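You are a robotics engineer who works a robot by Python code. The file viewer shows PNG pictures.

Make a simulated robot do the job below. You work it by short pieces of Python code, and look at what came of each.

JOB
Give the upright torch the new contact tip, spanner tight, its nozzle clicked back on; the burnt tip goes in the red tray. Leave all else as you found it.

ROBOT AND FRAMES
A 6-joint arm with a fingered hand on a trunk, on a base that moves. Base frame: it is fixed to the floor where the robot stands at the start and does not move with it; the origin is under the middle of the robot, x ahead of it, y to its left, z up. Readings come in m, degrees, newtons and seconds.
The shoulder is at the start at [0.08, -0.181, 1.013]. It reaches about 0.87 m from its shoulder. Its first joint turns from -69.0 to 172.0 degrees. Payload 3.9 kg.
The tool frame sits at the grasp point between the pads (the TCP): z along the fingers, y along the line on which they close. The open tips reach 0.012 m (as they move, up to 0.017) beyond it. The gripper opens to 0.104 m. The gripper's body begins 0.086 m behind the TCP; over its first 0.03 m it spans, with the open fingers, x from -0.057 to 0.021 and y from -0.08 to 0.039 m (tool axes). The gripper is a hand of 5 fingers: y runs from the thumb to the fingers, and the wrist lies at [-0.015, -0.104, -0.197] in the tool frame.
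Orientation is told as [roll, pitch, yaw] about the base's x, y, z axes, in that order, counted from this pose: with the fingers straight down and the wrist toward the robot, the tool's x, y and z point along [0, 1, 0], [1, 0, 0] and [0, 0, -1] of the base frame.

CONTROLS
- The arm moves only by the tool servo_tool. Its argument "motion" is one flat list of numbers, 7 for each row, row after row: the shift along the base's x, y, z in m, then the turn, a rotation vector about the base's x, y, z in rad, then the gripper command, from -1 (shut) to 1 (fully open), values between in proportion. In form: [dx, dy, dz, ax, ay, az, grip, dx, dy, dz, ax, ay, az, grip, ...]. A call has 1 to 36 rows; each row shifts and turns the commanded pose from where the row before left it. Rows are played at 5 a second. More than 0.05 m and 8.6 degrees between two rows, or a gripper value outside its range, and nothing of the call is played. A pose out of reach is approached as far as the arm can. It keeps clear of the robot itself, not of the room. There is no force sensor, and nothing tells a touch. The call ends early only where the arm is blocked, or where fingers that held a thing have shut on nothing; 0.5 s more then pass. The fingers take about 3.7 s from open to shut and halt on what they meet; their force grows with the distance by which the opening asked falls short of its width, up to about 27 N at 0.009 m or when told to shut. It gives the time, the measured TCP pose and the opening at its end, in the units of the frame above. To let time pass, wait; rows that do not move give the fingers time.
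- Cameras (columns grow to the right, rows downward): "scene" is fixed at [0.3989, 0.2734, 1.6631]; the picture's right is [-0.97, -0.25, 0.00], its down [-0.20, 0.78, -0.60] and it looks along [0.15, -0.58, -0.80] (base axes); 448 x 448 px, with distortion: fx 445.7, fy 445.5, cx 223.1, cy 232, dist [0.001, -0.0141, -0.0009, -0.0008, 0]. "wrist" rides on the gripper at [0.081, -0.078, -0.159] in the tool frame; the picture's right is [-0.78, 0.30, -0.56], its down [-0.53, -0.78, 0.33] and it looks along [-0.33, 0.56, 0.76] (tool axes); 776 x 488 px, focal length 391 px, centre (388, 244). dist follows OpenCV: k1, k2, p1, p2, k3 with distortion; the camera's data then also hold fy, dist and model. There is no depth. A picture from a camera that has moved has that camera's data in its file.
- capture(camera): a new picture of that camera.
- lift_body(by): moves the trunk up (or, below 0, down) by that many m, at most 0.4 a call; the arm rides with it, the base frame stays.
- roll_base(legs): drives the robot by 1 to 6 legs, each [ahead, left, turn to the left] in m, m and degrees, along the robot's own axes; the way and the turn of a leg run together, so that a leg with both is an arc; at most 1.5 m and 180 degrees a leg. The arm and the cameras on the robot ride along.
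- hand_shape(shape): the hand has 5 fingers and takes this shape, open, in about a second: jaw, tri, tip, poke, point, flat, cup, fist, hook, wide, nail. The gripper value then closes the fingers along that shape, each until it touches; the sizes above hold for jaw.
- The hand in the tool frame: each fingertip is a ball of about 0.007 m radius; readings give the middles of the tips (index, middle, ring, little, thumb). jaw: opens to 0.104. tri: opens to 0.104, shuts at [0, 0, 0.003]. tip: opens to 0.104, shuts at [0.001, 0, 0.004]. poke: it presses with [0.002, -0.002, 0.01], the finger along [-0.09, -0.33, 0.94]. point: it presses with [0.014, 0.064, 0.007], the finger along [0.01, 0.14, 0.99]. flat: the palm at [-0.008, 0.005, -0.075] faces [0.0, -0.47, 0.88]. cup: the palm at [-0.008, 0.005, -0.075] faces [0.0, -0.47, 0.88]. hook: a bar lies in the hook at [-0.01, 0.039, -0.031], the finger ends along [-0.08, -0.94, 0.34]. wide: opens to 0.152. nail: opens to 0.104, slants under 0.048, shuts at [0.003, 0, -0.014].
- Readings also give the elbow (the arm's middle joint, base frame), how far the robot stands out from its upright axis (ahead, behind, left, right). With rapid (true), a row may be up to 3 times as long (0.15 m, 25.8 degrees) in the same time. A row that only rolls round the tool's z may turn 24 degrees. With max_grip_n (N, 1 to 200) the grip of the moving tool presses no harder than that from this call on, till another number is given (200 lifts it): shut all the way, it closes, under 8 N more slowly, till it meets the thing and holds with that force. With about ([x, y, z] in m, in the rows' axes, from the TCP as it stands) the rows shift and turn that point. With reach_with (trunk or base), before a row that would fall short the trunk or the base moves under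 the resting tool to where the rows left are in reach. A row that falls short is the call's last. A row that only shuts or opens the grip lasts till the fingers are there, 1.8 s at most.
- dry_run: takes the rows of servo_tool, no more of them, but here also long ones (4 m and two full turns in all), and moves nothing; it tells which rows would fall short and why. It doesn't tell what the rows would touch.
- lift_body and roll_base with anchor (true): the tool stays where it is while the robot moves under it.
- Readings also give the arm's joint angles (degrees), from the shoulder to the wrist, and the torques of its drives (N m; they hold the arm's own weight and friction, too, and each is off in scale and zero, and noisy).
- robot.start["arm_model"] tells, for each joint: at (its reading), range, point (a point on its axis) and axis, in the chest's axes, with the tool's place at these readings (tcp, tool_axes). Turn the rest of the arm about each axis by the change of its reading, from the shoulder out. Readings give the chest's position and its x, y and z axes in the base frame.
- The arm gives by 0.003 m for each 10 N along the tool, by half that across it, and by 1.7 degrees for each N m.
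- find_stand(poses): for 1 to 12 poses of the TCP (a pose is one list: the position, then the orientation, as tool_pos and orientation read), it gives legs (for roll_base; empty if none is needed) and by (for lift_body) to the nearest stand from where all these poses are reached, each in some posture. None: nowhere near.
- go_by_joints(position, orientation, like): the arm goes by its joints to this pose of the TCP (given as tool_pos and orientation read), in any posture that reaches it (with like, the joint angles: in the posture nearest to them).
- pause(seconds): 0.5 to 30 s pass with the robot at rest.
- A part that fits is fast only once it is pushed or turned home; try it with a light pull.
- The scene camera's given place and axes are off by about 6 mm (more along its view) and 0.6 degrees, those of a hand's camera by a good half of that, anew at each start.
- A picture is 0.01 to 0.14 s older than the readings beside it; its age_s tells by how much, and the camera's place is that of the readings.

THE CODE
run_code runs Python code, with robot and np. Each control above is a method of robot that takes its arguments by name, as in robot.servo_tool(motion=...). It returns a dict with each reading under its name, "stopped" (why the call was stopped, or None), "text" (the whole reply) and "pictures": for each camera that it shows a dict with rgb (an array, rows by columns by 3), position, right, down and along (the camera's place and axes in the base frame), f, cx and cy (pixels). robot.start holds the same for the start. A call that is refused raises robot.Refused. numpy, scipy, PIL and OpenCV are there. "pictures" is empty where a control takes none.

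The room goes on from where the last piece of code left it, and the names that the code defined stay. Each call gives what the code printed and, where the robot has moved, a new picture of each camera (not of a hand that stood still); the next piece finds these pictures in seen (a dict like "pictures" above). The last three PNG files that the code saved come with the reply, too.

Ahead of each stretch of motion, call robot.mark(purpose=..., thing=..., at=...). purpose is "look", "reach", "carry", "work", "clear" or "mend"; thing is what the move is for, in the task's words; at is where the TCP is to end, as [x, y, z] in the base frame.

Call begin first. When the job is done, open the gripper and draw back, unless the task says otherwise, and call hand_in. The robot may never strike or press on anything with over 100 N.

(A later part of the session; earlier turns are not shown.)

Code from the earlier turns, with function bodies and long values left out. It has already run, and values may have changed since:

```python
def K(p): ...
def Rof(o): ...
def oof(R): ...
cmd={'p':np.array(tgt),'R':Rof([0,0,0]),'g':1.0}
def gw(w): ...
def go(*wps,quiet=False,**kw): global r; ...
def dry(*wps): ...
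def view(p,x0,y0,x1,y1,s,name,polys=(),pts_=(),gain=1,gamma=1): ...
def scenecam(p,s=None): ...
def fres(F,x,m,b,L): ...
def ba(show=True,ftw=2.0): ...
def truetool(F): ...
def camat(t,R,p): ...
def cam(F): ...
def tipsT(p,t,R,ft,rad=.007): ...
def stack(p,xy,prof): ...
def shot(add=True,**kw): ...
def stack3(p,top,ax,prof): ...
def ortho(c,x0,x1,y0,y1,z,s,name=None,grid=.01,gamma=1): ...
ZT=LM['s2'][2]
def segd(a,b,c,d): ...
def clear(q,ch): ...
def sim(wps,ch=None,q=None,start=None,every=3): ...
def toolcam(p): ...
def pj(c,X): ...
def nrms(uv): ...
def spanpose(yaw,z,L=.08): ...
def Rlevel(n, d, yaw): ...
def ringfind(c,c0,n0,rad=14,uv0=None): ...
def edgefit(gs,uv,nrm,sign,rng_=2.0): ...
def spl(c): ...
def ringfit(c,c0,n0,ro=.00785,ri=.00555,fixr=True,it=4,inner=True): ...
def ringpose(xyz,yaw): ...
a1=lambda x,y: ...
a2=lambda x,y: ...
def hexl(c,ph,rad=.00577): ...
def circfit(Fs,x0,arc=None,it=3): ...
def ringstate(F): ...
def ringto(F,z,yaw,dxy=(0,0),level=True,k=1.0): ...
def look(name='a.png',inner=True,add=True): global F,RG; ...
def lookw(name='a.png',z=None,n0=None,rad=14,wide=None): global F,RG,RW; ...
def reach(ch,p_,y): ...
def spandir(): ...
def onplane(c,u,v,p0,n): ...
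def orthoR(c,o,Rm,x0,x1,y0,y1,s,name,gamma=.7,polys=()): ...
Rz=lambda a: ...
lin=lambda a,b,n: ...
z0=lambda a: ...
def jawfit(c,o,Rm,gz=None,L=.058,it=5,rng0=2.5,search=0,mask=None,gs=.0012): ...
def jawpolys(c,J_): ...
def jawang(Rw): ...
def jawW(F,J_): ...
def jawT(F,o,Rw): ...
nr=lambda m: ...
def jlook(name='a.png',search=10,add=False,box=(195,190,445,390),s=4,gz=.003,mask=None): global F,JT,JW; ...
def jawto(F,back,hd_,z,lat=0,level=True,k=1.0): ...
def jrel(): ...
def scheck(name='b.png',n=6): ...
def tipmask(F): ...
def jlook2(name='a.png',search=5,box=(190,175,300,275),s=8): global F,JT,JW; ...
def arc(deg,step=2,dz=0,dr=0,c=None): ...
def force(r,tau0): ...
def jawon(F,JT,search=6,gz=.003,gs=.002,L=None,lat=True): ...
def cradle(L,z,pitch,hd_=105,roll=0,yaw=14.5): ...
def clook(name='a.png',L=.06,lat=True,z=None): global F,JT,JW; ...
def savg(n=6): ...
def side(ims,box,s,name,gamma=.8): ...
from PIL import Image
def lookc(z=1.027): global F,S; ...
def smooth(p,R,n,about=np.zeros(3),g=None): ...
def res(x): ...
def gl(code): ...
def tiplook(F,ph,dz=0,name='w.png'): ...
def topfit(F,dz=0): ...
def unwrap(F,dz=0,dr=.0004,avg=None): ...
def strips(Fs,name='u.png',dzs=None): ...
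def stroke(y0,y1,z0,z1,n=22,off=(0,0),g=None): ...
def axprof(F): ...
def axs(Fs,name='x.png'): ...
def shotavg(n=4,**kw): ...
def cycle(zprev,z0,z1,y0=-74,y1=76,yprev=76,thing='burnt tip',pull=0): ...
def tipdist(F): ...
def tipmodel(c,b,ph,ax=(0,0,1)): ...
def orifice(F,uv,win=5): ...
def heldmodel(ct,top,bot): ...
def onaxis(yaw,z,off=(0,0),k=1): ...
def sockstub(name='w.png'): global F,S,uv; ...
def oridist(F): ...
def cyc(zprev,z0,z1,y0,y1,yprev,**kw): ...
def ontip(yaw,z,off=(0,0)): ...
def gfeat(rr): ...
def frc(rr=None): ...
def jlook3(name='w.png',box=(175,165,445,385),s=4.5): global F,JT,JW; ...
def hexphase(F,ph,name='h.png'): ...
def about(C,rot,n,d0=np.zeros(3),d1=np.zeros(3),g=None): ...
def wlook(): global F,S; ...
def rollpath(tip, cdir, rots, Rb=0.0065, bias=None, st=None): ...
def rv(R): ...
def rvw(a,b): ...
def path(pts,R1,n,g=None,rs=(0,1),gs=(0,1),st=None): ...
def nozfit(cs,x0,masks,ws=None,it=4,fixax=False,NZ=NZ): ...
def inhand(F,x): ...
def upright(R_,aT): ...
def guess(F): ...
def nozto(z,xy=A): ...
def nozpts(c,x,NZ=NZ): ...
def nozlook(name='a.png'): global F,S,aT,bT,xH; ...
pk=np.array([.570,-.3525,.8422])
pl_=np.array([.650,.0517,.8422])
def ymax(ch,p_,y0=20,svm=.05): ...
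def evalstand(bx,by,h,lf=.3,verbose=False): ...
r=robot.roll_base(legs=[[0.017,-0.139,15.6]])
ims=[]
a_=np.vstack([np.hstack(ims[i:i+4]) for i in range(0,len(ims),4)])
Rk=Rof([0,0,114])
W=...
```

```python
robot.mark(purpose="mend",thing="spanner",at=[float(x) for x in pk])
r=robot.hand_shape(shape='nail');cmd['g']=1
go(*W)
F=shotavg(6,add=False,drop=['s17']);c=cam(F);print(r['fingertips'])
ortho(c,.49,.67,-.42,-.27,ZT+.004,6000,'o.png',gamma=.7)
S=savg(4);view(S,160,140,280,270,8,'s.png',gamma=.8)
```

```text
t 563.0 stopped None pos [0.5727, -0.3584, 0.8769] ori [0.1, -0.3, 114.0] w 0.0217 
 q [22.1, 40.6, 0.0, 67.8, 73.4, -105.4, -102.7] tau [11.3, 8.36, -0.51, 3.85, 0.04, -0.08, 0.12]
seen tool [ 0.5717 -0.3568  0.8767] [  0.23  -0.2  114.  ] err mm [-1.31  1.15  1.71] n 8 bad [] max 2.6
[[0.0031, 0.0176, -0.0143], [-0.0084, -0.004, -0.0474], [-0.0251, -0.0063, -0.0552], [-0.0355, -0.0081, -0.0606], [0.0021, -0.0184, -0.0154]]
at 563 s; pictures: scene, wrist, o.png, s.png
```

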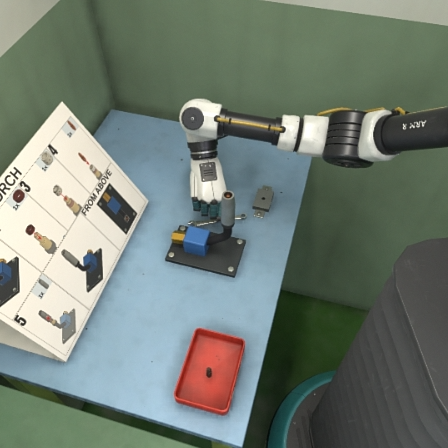

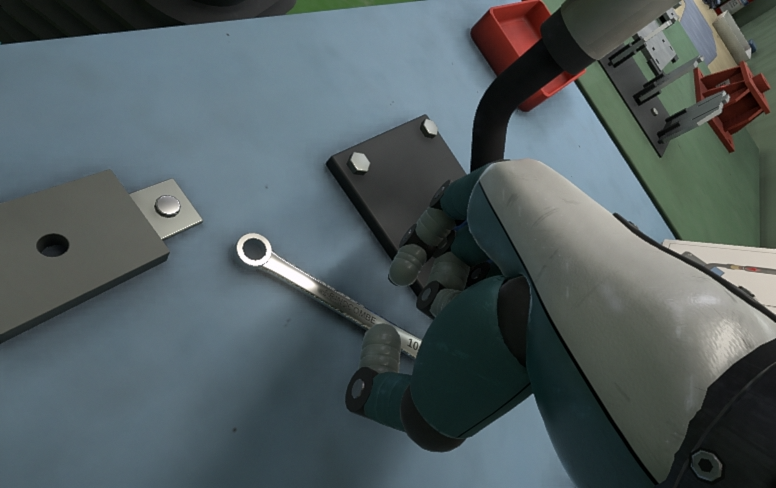

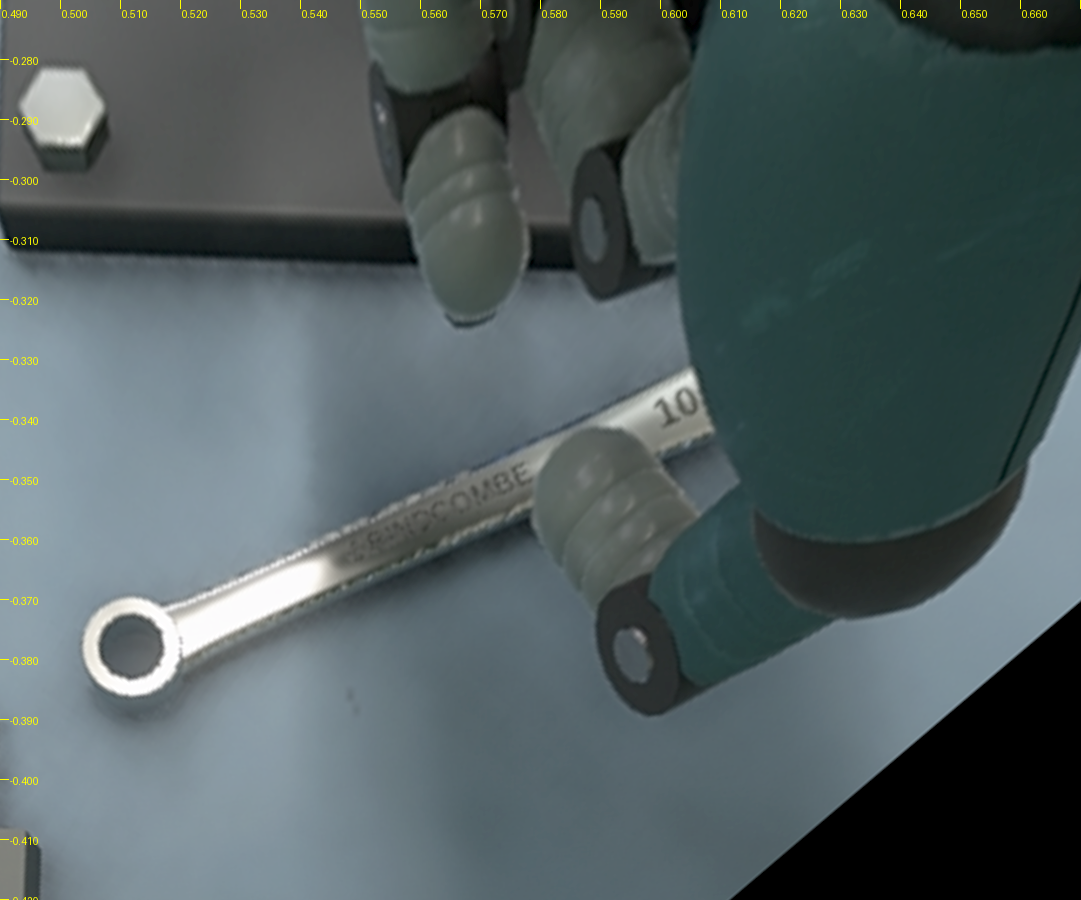

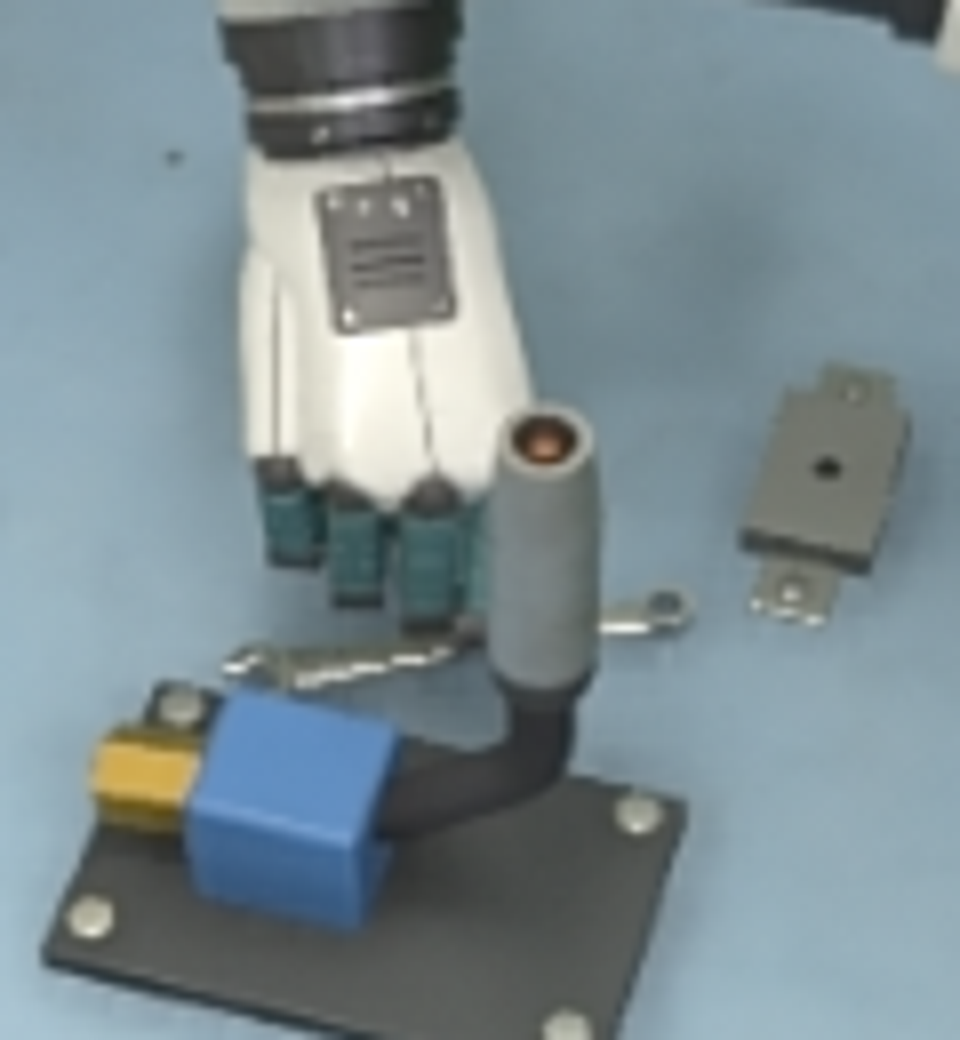

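```python
cmd['p']=truetool(F)[0]+[.0003,-.0004,-.0003]
pk=np.array([.572,-.3512,.8424])
go(*path([(.572,-.3525,.862),(.572,-.3513,.851),pk],Rof([0,0.2,115.8]),7))
F=shotavg(6,add=False,drop=['s17']);c=cam(F);print(r['fingertips'],frc())
t_,R_=truetool(F)
view(c,230,200,480,400,4.4,'w.png',[pj(c,np.array([t_+R_@[x_,-.0005,-.0098] for x_ in(-.03,.066)]))],gamma=.6)
S=savg(4);view(S,160,160,280,270,8,'s.png',gamma=.8)
```

```text
t 564.8 stopped None pos [0.5723, -0.3519, 0.843] ori [0.2, -0.1, 115.8] w 0.022 
 q [24.7, 36.4, 0.0, 60.2, 67.0, -104.0, -109.5] tau [11.93, 7.76, -0.13, 3.53, -0.5, -0.09, 0.08]
seen tool [ 0.5724 -0.3509  0.8434] [  0.21   0.06 115.67] err mm [0.35 0.25 0.96] n 6 bad [] max 3.6
[[0.0031, 0.0176, -0.0143], [-0.0084, -0.004, -0.0474], [-0.0251, -0.0063, -0.0552], [-0.0355, -0.0081, -0.0606], [0.0021, -0.0184, -0.0154]] [ 0.1 -1.6  1.9]
at 565 s; pictures: scene, wrist, w.png, s.png
```

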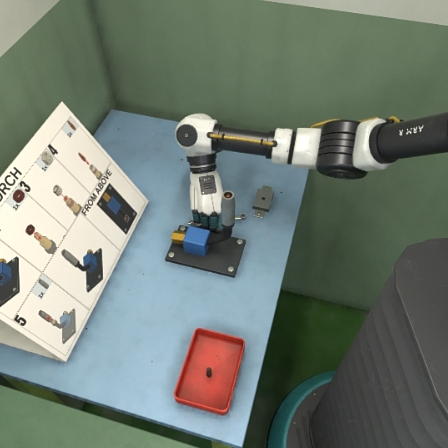

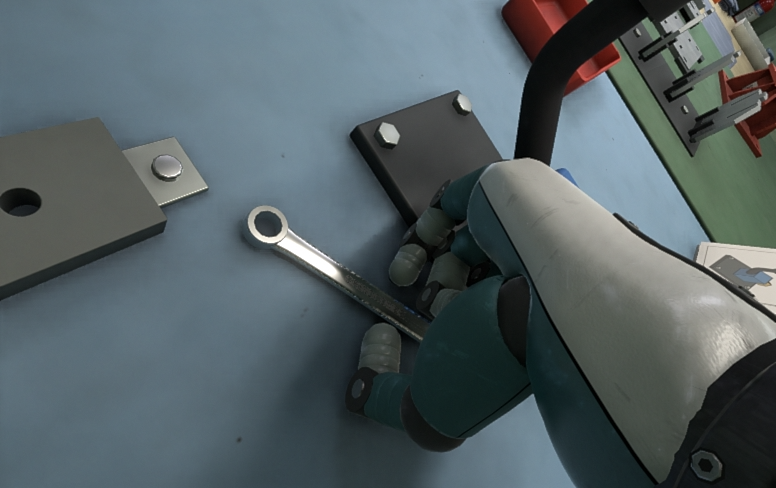

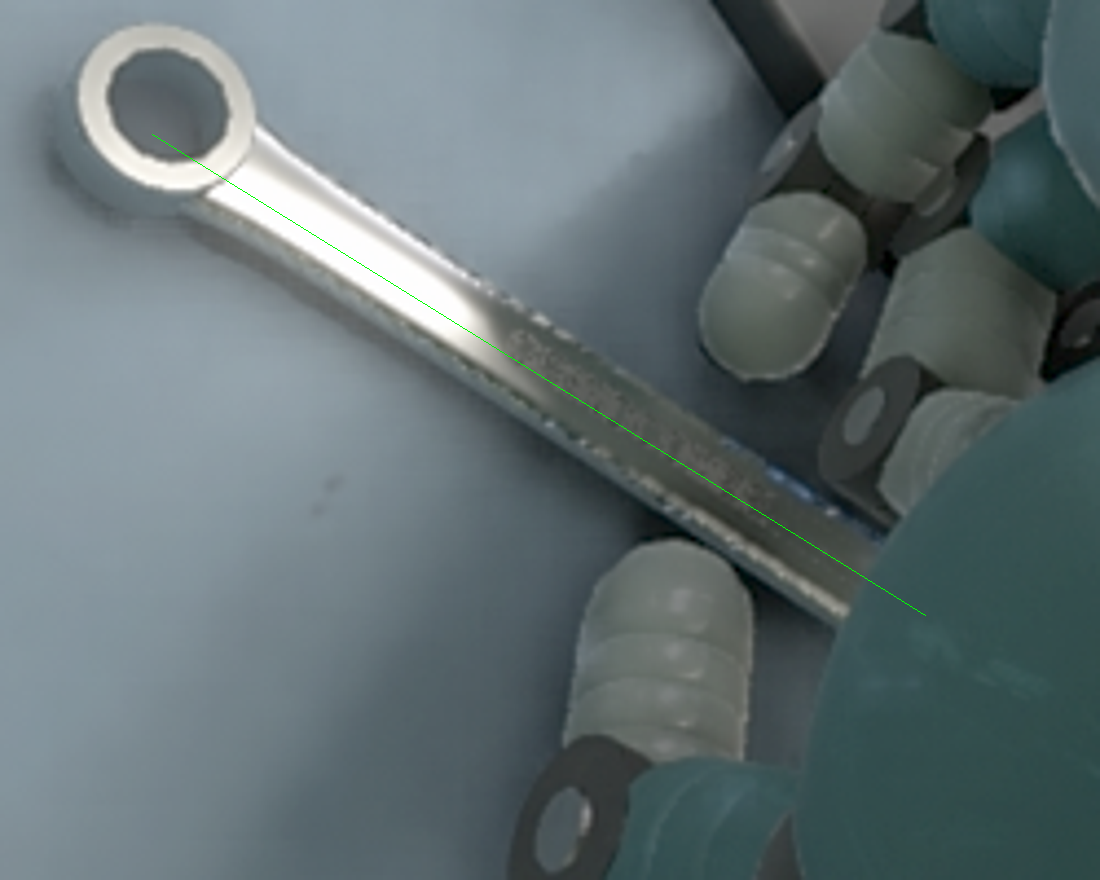

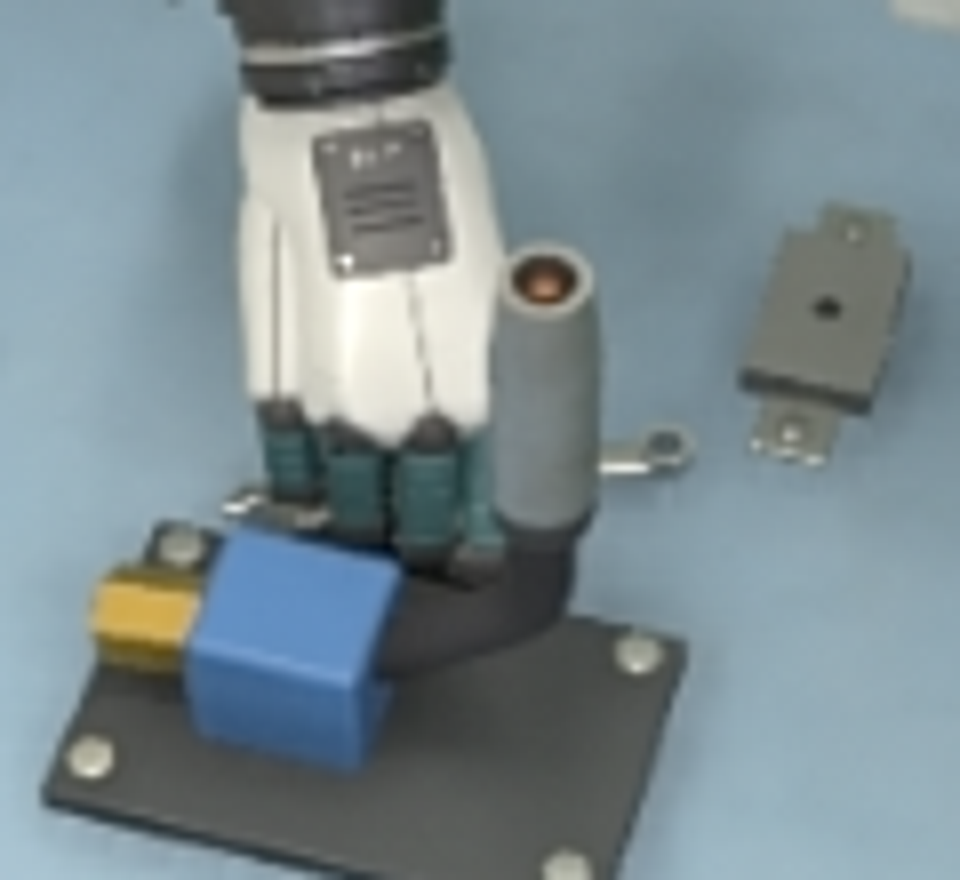

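```python
go(dict(g=-1,gnow=True,n=1),max_grip_n=6);print(r['fingertips'][0],r['fingertips'][4])
go(dict(p=pk+[.0005,-.001,.008],n=1),dict(p=pk+[.002,-.003,.017],n=1))
def slook():
    global F
    F=shotavg(4,add=False,drop=['s17']);c=cam(F);print(r['fingertips'][0],r['fingertips'][4],frc())
    t_,R_=truetool(F)
    view(c,230,180,480,400,4.4,'w.png',[pj(c,np.array([t_+R_@[x_,-.0035,-.0098] for x_ in(-.03,.066)]))],gamma=.6)
slook();Fs_a=F
S=savg(4);view(S,160,160,280,270,8,'s.png',gamma=.8)
```

```text
t 566.3 stopped None pos [0.5725, -0.3519, 0.8431] ori [0.2, 0.0, 115.8] w 0.0073 
 q [24.7, 36.4, 0.0, 60.2, 67.0, -104.0, -109.5] tau [10.88, 7.2, -0.12, 3.86, -0.48, -0.18, 0.05]
[0.0046, 0.0089, -0.0145] [0.0034, -0.012, -0.0162]
t 567.4 stopped None pos [0.5762, -0.3535, 0.8586] ori [0.2, 0.0, 115.8] w 0.0046 
 q [24.6, 37.6, 0.0, 62.6, 68.5, -105.3, -107.5] tau [12.33, 7.64, -0.44, 4.51, 0.0, -0.24, 0.16]
seen tool [ 0.5753 -0.3534  0.8582] [  0.22   0.15 115.68] err mm [ 1.32  0.8  -1.21] n 6 bad [] max 1.7
[0.0035, 0.0069, -0.0147] [0.0019, -0.0117, -0.015] [ 0.1  0.2 -0.6]
at 567 s; pictures: scene, wrist, w.png, s.png
```

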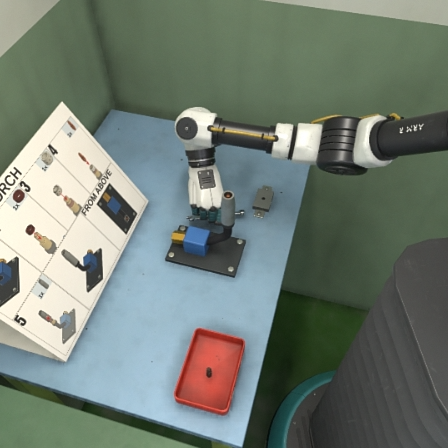

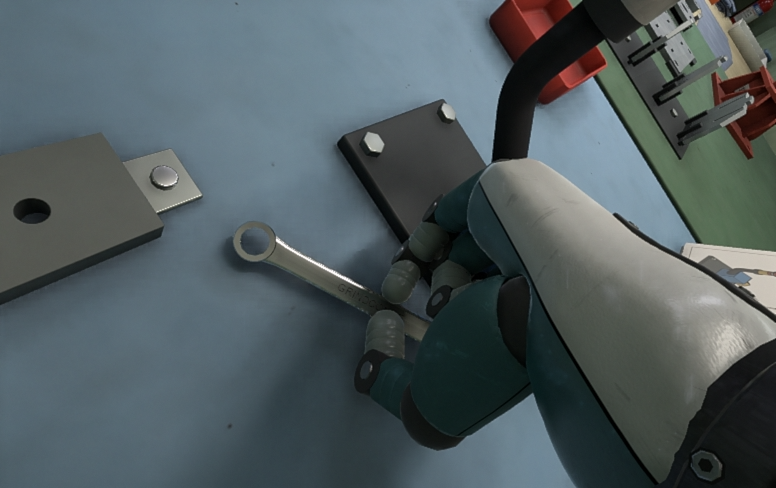

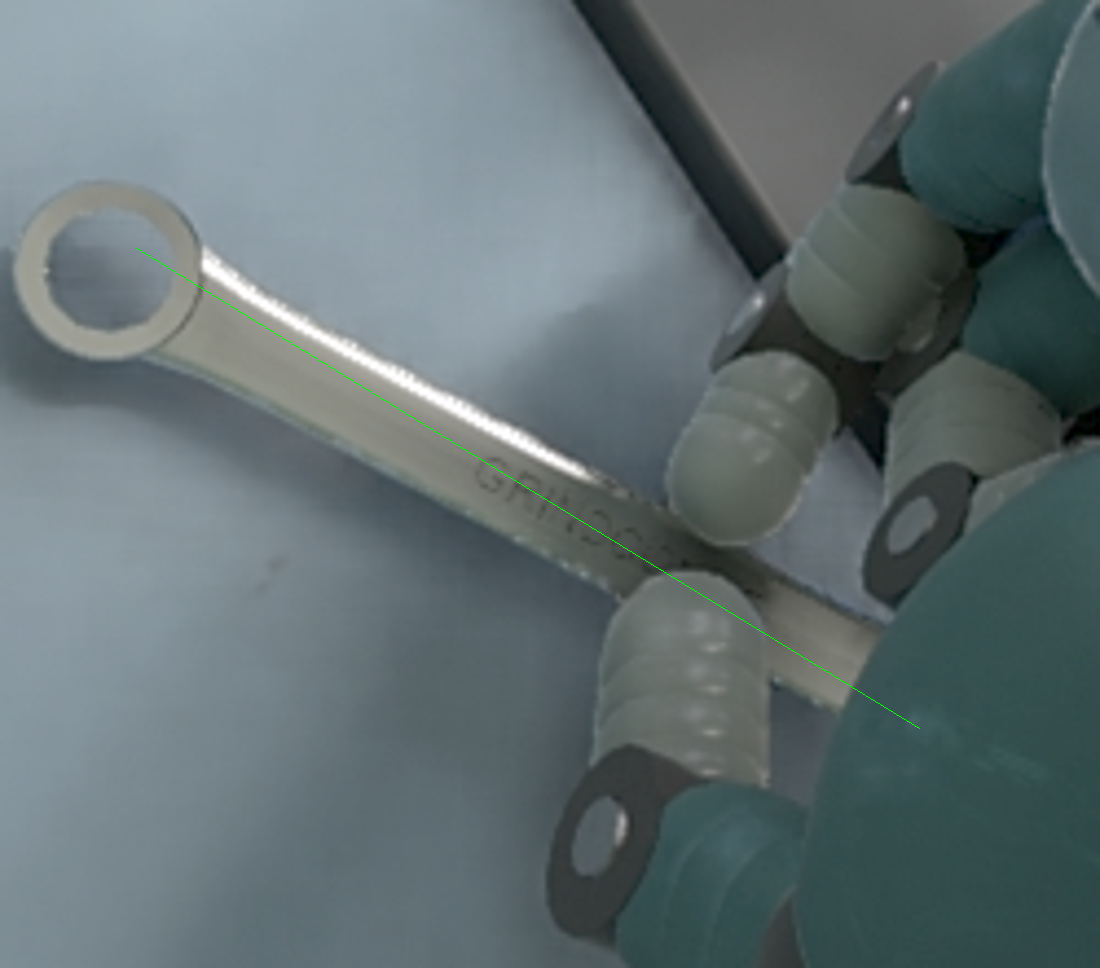

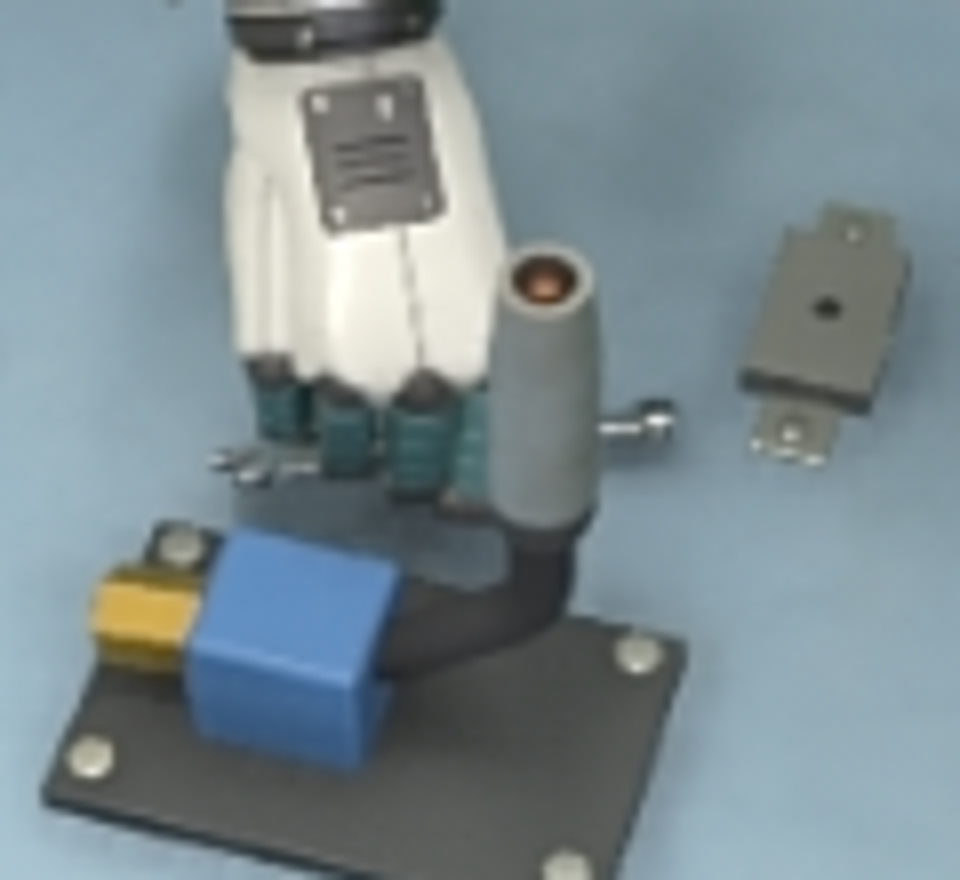

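```python
r=robot.pause(seconds=2);print(r['width'])
slook();Fs_b=F
a_=np.hstack([Fs_a['p']['rgb'][200:380,220:440],Fs_b['p']['rgb'][200:380,220:440]]);d_=np.clip(128+3*(Fs_b['p']['rgb'].astype(int)-Fs_a['p']['rgb']),0,255).astype(np.uint8)[200:380,220:440]
Image.fromarray(np.hstack([a_,d_])).resize((1980,540),Image.BICUBIC).save('a.png')
```

```text
0.0035
seen tool [ 0.5749 -0.3523  0.8577] [  0.21   0.03 115.7 ] err mm [ 0.94  1.91 -1.72] n 7 bad [] max 2.7
[0.0049, 0.0068, -0.0145] [0.0018, -0.0119, -0.0137] [-0.  -0.4 -0.6]
at 569 s; pictures: scene, wrist, w.png, a.png
```

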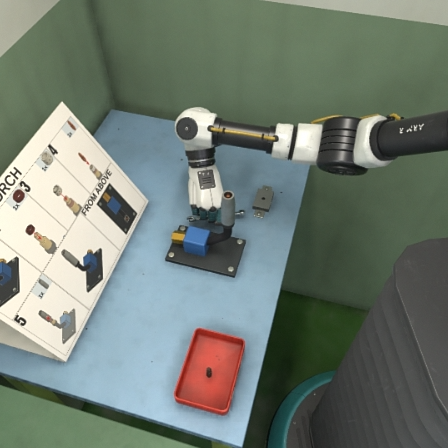

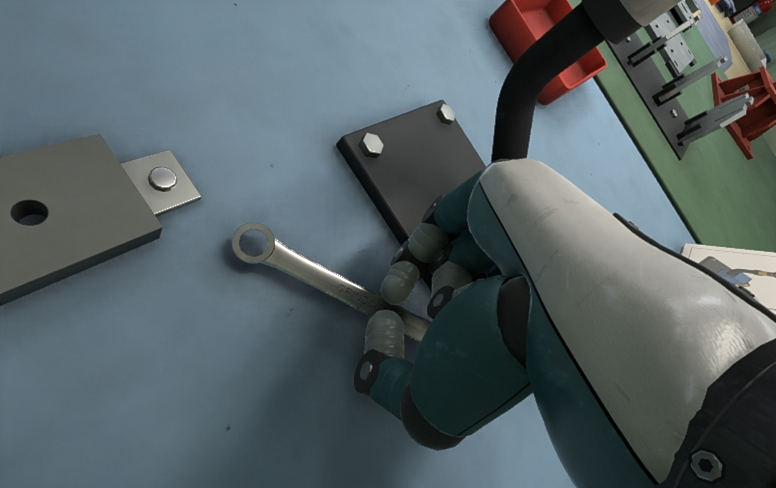

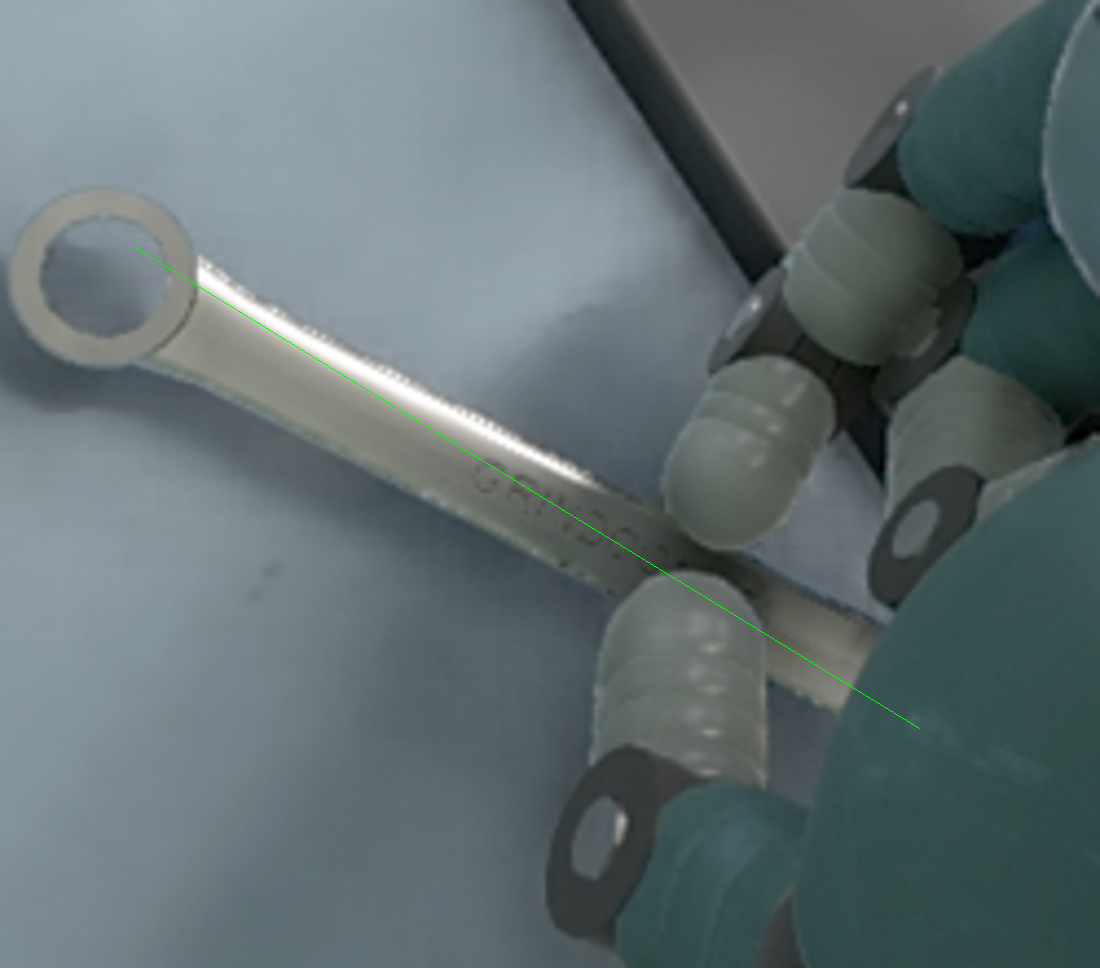

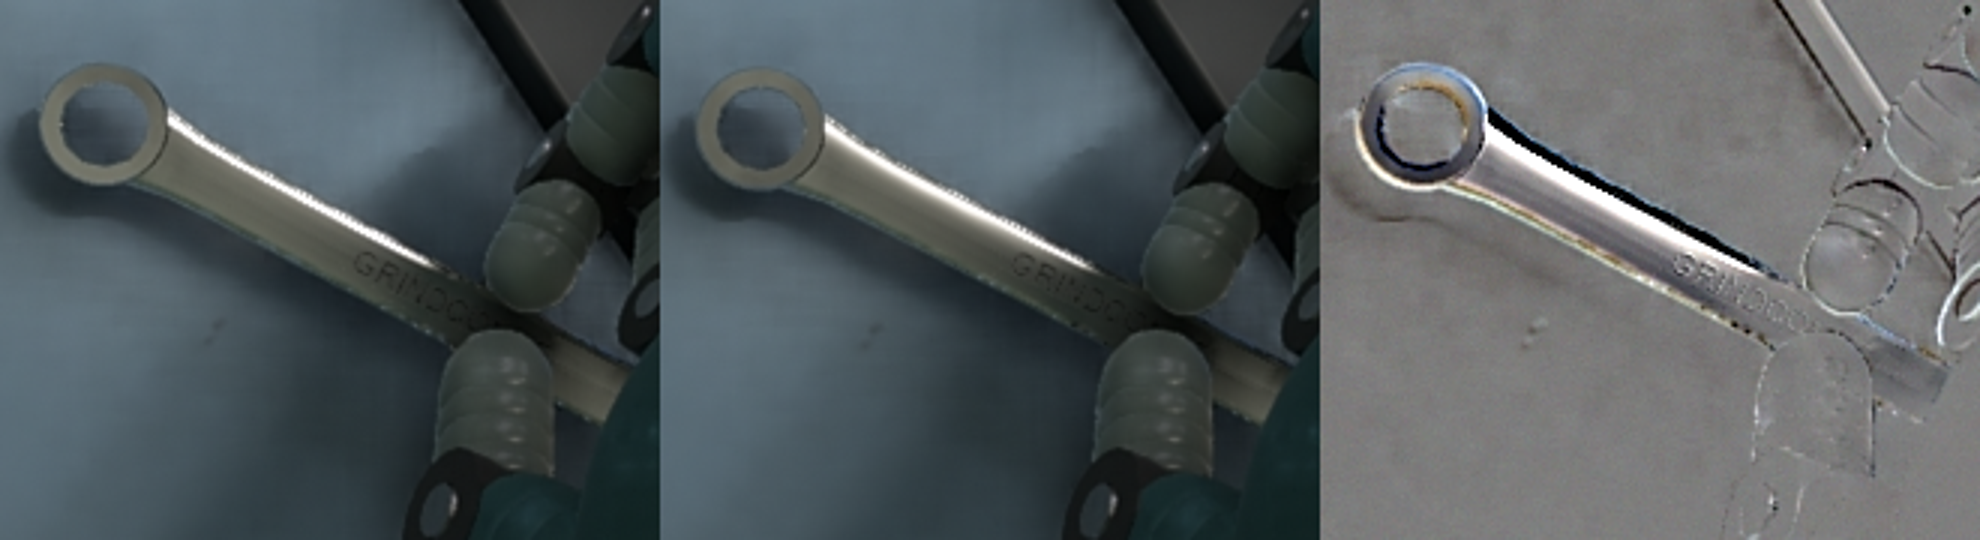

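```python
r=robot.pause(seconds=2);print(r['width'])
slook();Fs_c=F
def cmp_(Fa_,Fb_):
    a_=np.hstack([Fa_['p']['rgb'][200:380,220:440],Fb_['p']['rgb'][200:380,220:440]]);d_=np.clip(128+3*(Fb_['p']['rgb'].astype(int)-Fa_['p']['rgb']),0,255).astype(np.uint8)[200:380,220:440]
    Image.fromarray(np.hstack([a_,d_])).resize((1980,540),Image.BICUBIC).save('a.png')
cmp_(Fs_b,Fs_c)
```

```text
0.0028
seen tool [ 0.575  -0.3523  0.8578] [  0.2    0.06 115.7 ] err mm [ 0.96  1.87 -1.59] n 7 bad [] max 2.6
[0.0034, 0.0083, -0.0128] [0.0017, -0.0126, -0.0148] [ 0.2 -0.   0.1]
at 571 s; pictures: scene, wrist, w.png, a.png
```

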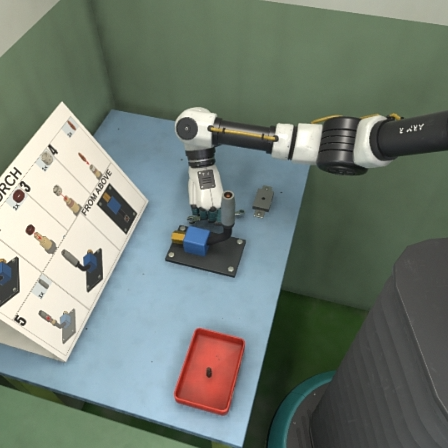

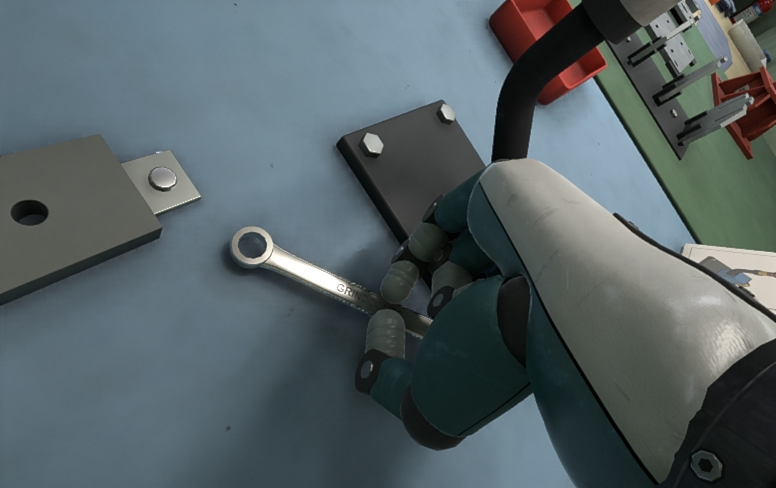

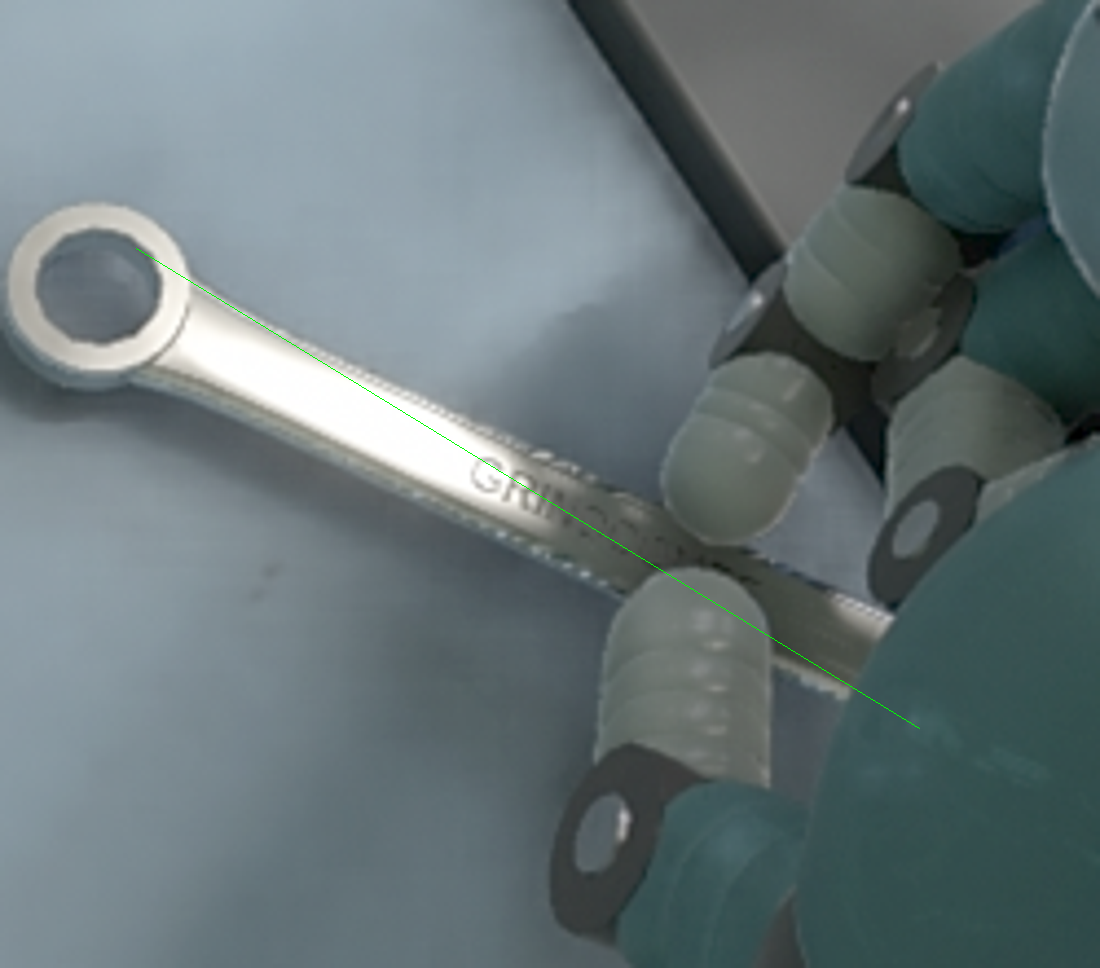

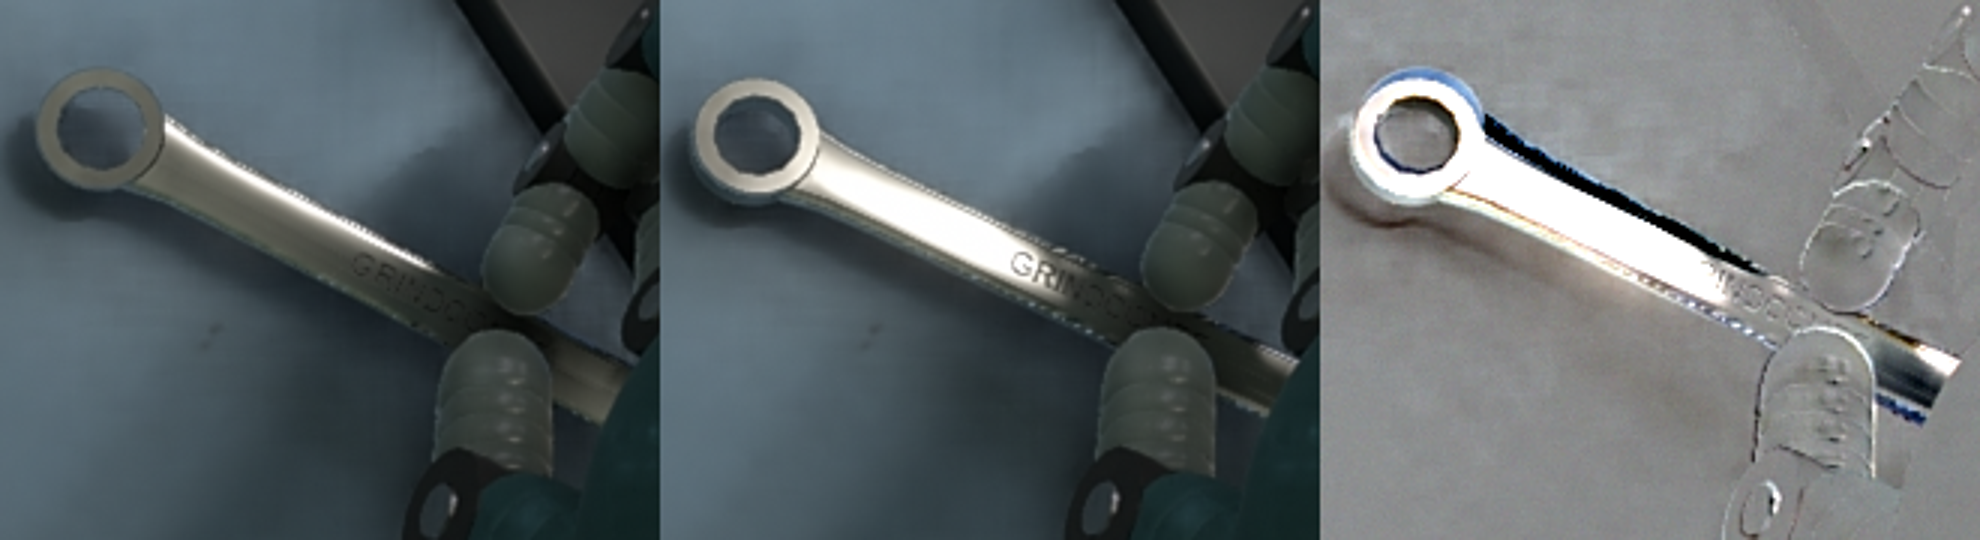

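```python
robot.mark(purpose="carry",thing="spanner",at=[float(x) for x in pl_])
W=path([(.60,-.36,.863),(.635,-.358,.868)],Rof([0,0,102]),11)
go(*W);slook();Fs_d=F;cmp_(Fs_c,Fs_d)
```

```text
t 574.1 stopped None pos [0.6367, -0.3593, 0.8669] ori [0.2, -0.2, 101.9] w 0.005 
 q [42.4, 34.8, 0.0, 37.2, 59.9, -98.3, -108.8] tau [14.91, 6.63, -0.79, 4.48, -0.04, -0.25, 0.09]
seen tool [ 0.6367 -0.3574  0.8669] [  0.23  -0.14 101.88] err mm [ 1.68  0.65 -1.06] n 5 bad [] max 3.2
[0.0038, 0.0093, -0.0129] [0.0031, -0.0113, -0.0151] [ 0.  -0.2 -0.4]
at 574 s; pictures: scene, wrist, w.png, a.png
```

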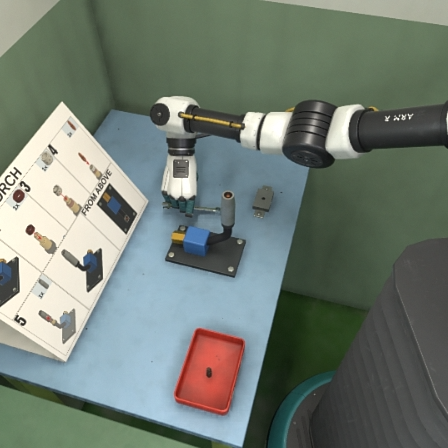

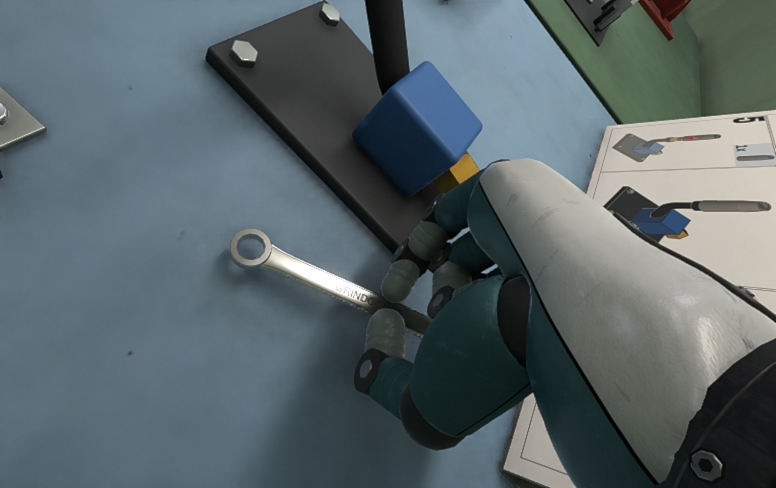

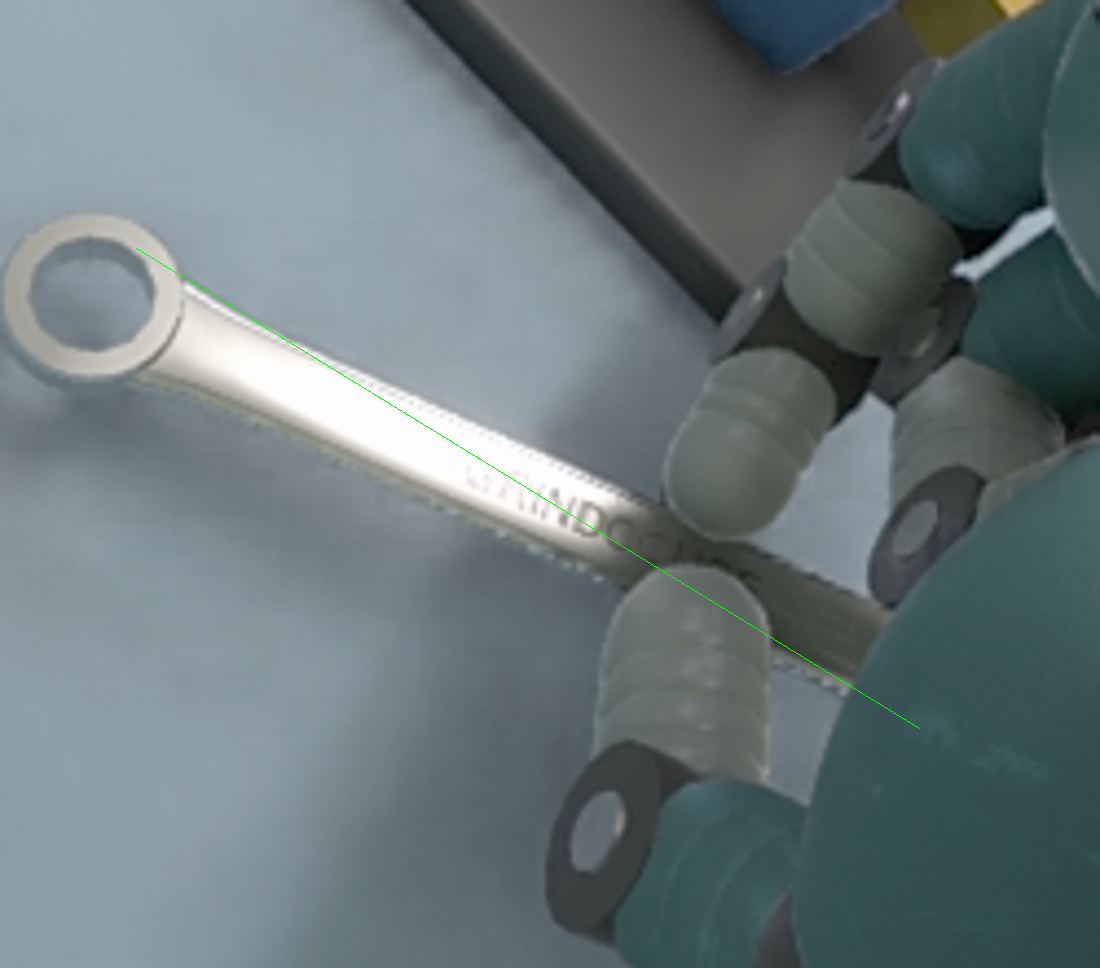

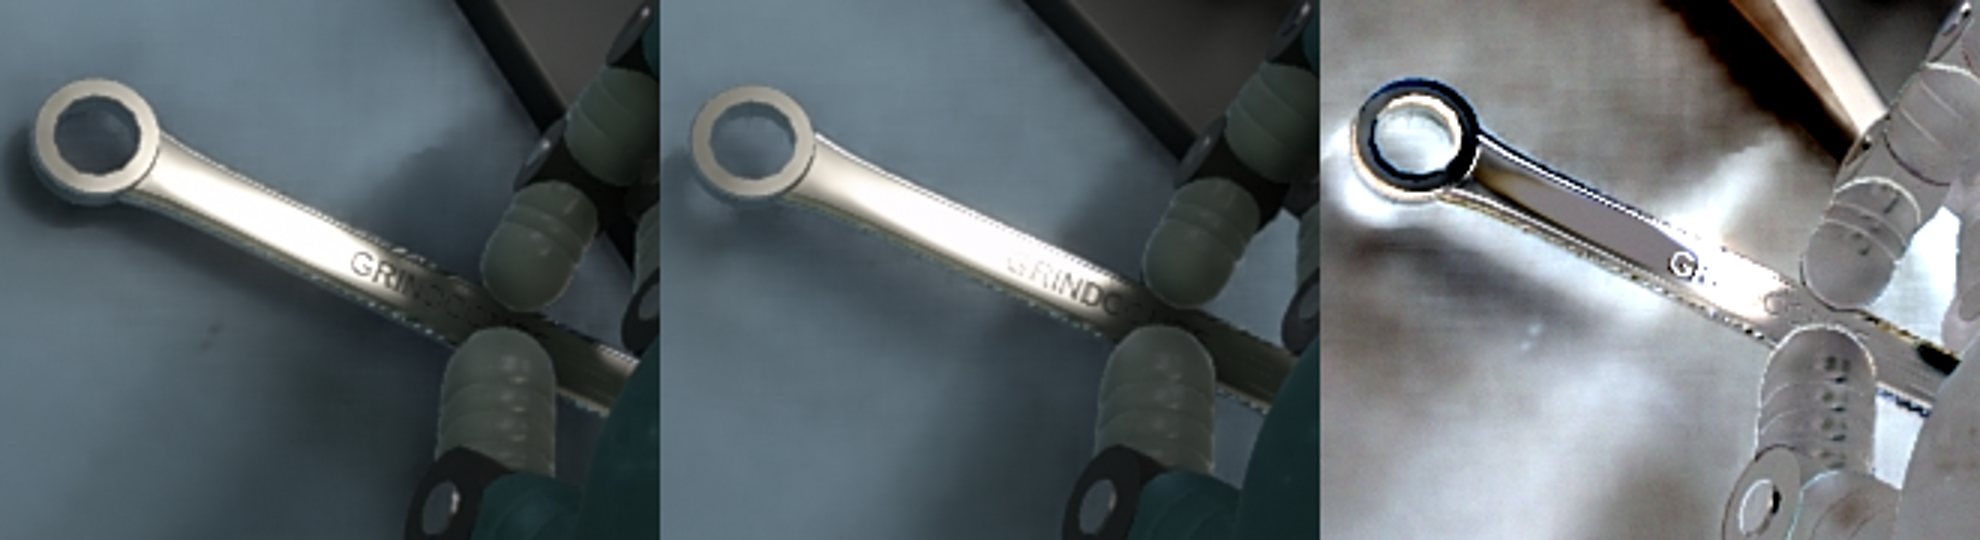

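```python
pl_=np.array([.6531,.0534,.8436])
W=path([(.642,-.352,.915),(.655,-.305,.975),(.662,-.23,1.006),(.662,-.15,1.01),(.658,-.06,.985),(.654,.015,.935),(.6531,.047,.89),(.6531,.0534,.866)],Rof([0,0,86]),30,rs=(0,.6))
sim(W,every=2);
```

```text
[ 0.6358 -0.3578  0.874 ] [  0.   0. 102.] [  42.   35.    0.   38.   60.  -99. -108.] e 0.0 m 16 sv 0.027 [79, 91, 177, 131, 166]
[ 0.6386 -0.3564  0.8933] [  0.   0. 101.] [  40.   36.    0.   45.   63. -101. -103.] e 0.0 m 14 sv 0.038 [89, 100, 179, 133, 164]
[ 0.6429 -0.3502  0.9202] [ 0.  0. 99.] [  38.   38.    0.   53.   67. -102.  -95.] e 0.0 m 12 sv 0.049 [99, 109, 183, 132, 158]
[ 0.6491 -0.332   0.9503] [ 0.  0. 97.] [  37.   39.    0.   61.   69. -103.  -87.] e 0.0 m 11 sv 0.06 [102, 113, 185, 127, 145]
[ 0.6557 -0.3006  0.978 ] [ 0.  0. 94.] [  36.   37.    0.   69.   69. -104.  -77.] e 0.0 m 11 sv 0.071 [95, 106, 184, 119, 128]
[ 0.6604 -0.2594  0.9981] [ 0.  0. 91.] [  37.   34.    0.   75.   67. -104.  -69.] e 0.0 m 10 sv 0.081 [77, 90, 181, 116, 111]
[ 0.6625 -0.2118  1.0091] [ 0.  0. 89.] [  38.   29.    0.   79.   63. -104.  -62.] e 0.0 m 10 sv 0.091 [53, 67, 175, 122, 99]
[ 0.6623 -0.1615  1.0109] [ 0.  0. 87.] [  38.   22.    0.   81.   56. -104.  -58.] e 0.0 m 10 sv 0.1 [35, 50, 169, 135, 99]
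[ 0.6606 -0.1118  1.0032] [ 0.  0. 86.] [  39.   15.    0.   81.   49. -103.  -56.] e 0.0 m 12 sv 0.107 [37, 52, 165, 151, 111]
[ 0.6583 -0.0655  0.9874] [ 0.  0. 86.] [  40.    8.    0.   78.   42. -101.  -57.] e 0.0 m 14 sv 0.109 [58, 73, 168, 165, 131]
[ 0.656  -0.0249  0.9662] [ 0.  0. 86.] [ 40.   2.   0.  73.  36. -96. -59.] e 0.0 m 18 sv 0.105 [85, 100, 176, 176, 154]
[0.6543 0.0083 0.9412] [ 0.  0. 86.] [ 41.  -2.   0.  67.  32. -91. -61.] e 0.0 m 21 sv 0.097 [107, 122, 186, 186, 177]
[0.6534 0.033  0.9149] [ 0.  0. 86.] [ 43.  -4.   0.  60.  30. -85. -63.] e 0.0 m 18 sv 0.085 [123, 138, 196, 196, 197]
[0.6531 0.0468 0.8905] [ 0.  0. 86.] [ 44.  -5.   0.  53.  29. -80. -65.] e 0.0 m 17 sv 0.072 [131, 146, 203, 203, 210]
[0.6531 0.0521 0.8718] [ 0.  0. 86.] [ 45.  -6.   0.  47.  30. -76. -67.] e 0.0 m 17 sv 0.061 [133, 148, 206, 206, 215]
[0.6531 0.0534 0.866 ] [ 0.  0. 86.] [ 46.  -6.   0.  45.  30. -75. -68.] e 0.0 m 17 sv 0.057 [133, 148, 206, 206, 216]
at 574 s; pictures: none, as the robot has not moved
```

```python
W=path([(.642,-.352,.915),(.655,-.305,.98),(.662,-.23,1.014),(.662,-.15,1.018),(.658,-.06,.992),(.654,.015,.938),(.6531,.047,.89),(.6531,.0534,.868)],Rof([0,0,86]),30,rs=(0,.6))
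go(*W);slook();Fs_e=F
S=savg(4);view(S,50,300,200,430,7,'s.png',gamma=.8)
```

```text
t 580.5 stopped None pos [0.6545, 0.0525, 0.8685] ori [0.0, 0.1, 85.8] w 0.0035 
 q [44.4, -5.8, 0.0, 48.0, 29.2, -76.0, -66.4] tau [19.68, -1.3, -0.65, 5.25, -0.09, 0.21, 0.07]
seen tool [0.6526 0.0537 0.8684] [ 0.01  0.12 85.82] err mm [-0.51  0.26  0.42] n 1 bad [] max 3.2
[0.0042, 0.0088, -0.013] [0.0021, -0.0105, -0.0156] [-0.2  0.3 -1. ]
at 580 s; pictures: scene, wrist, w.png, s.png
```

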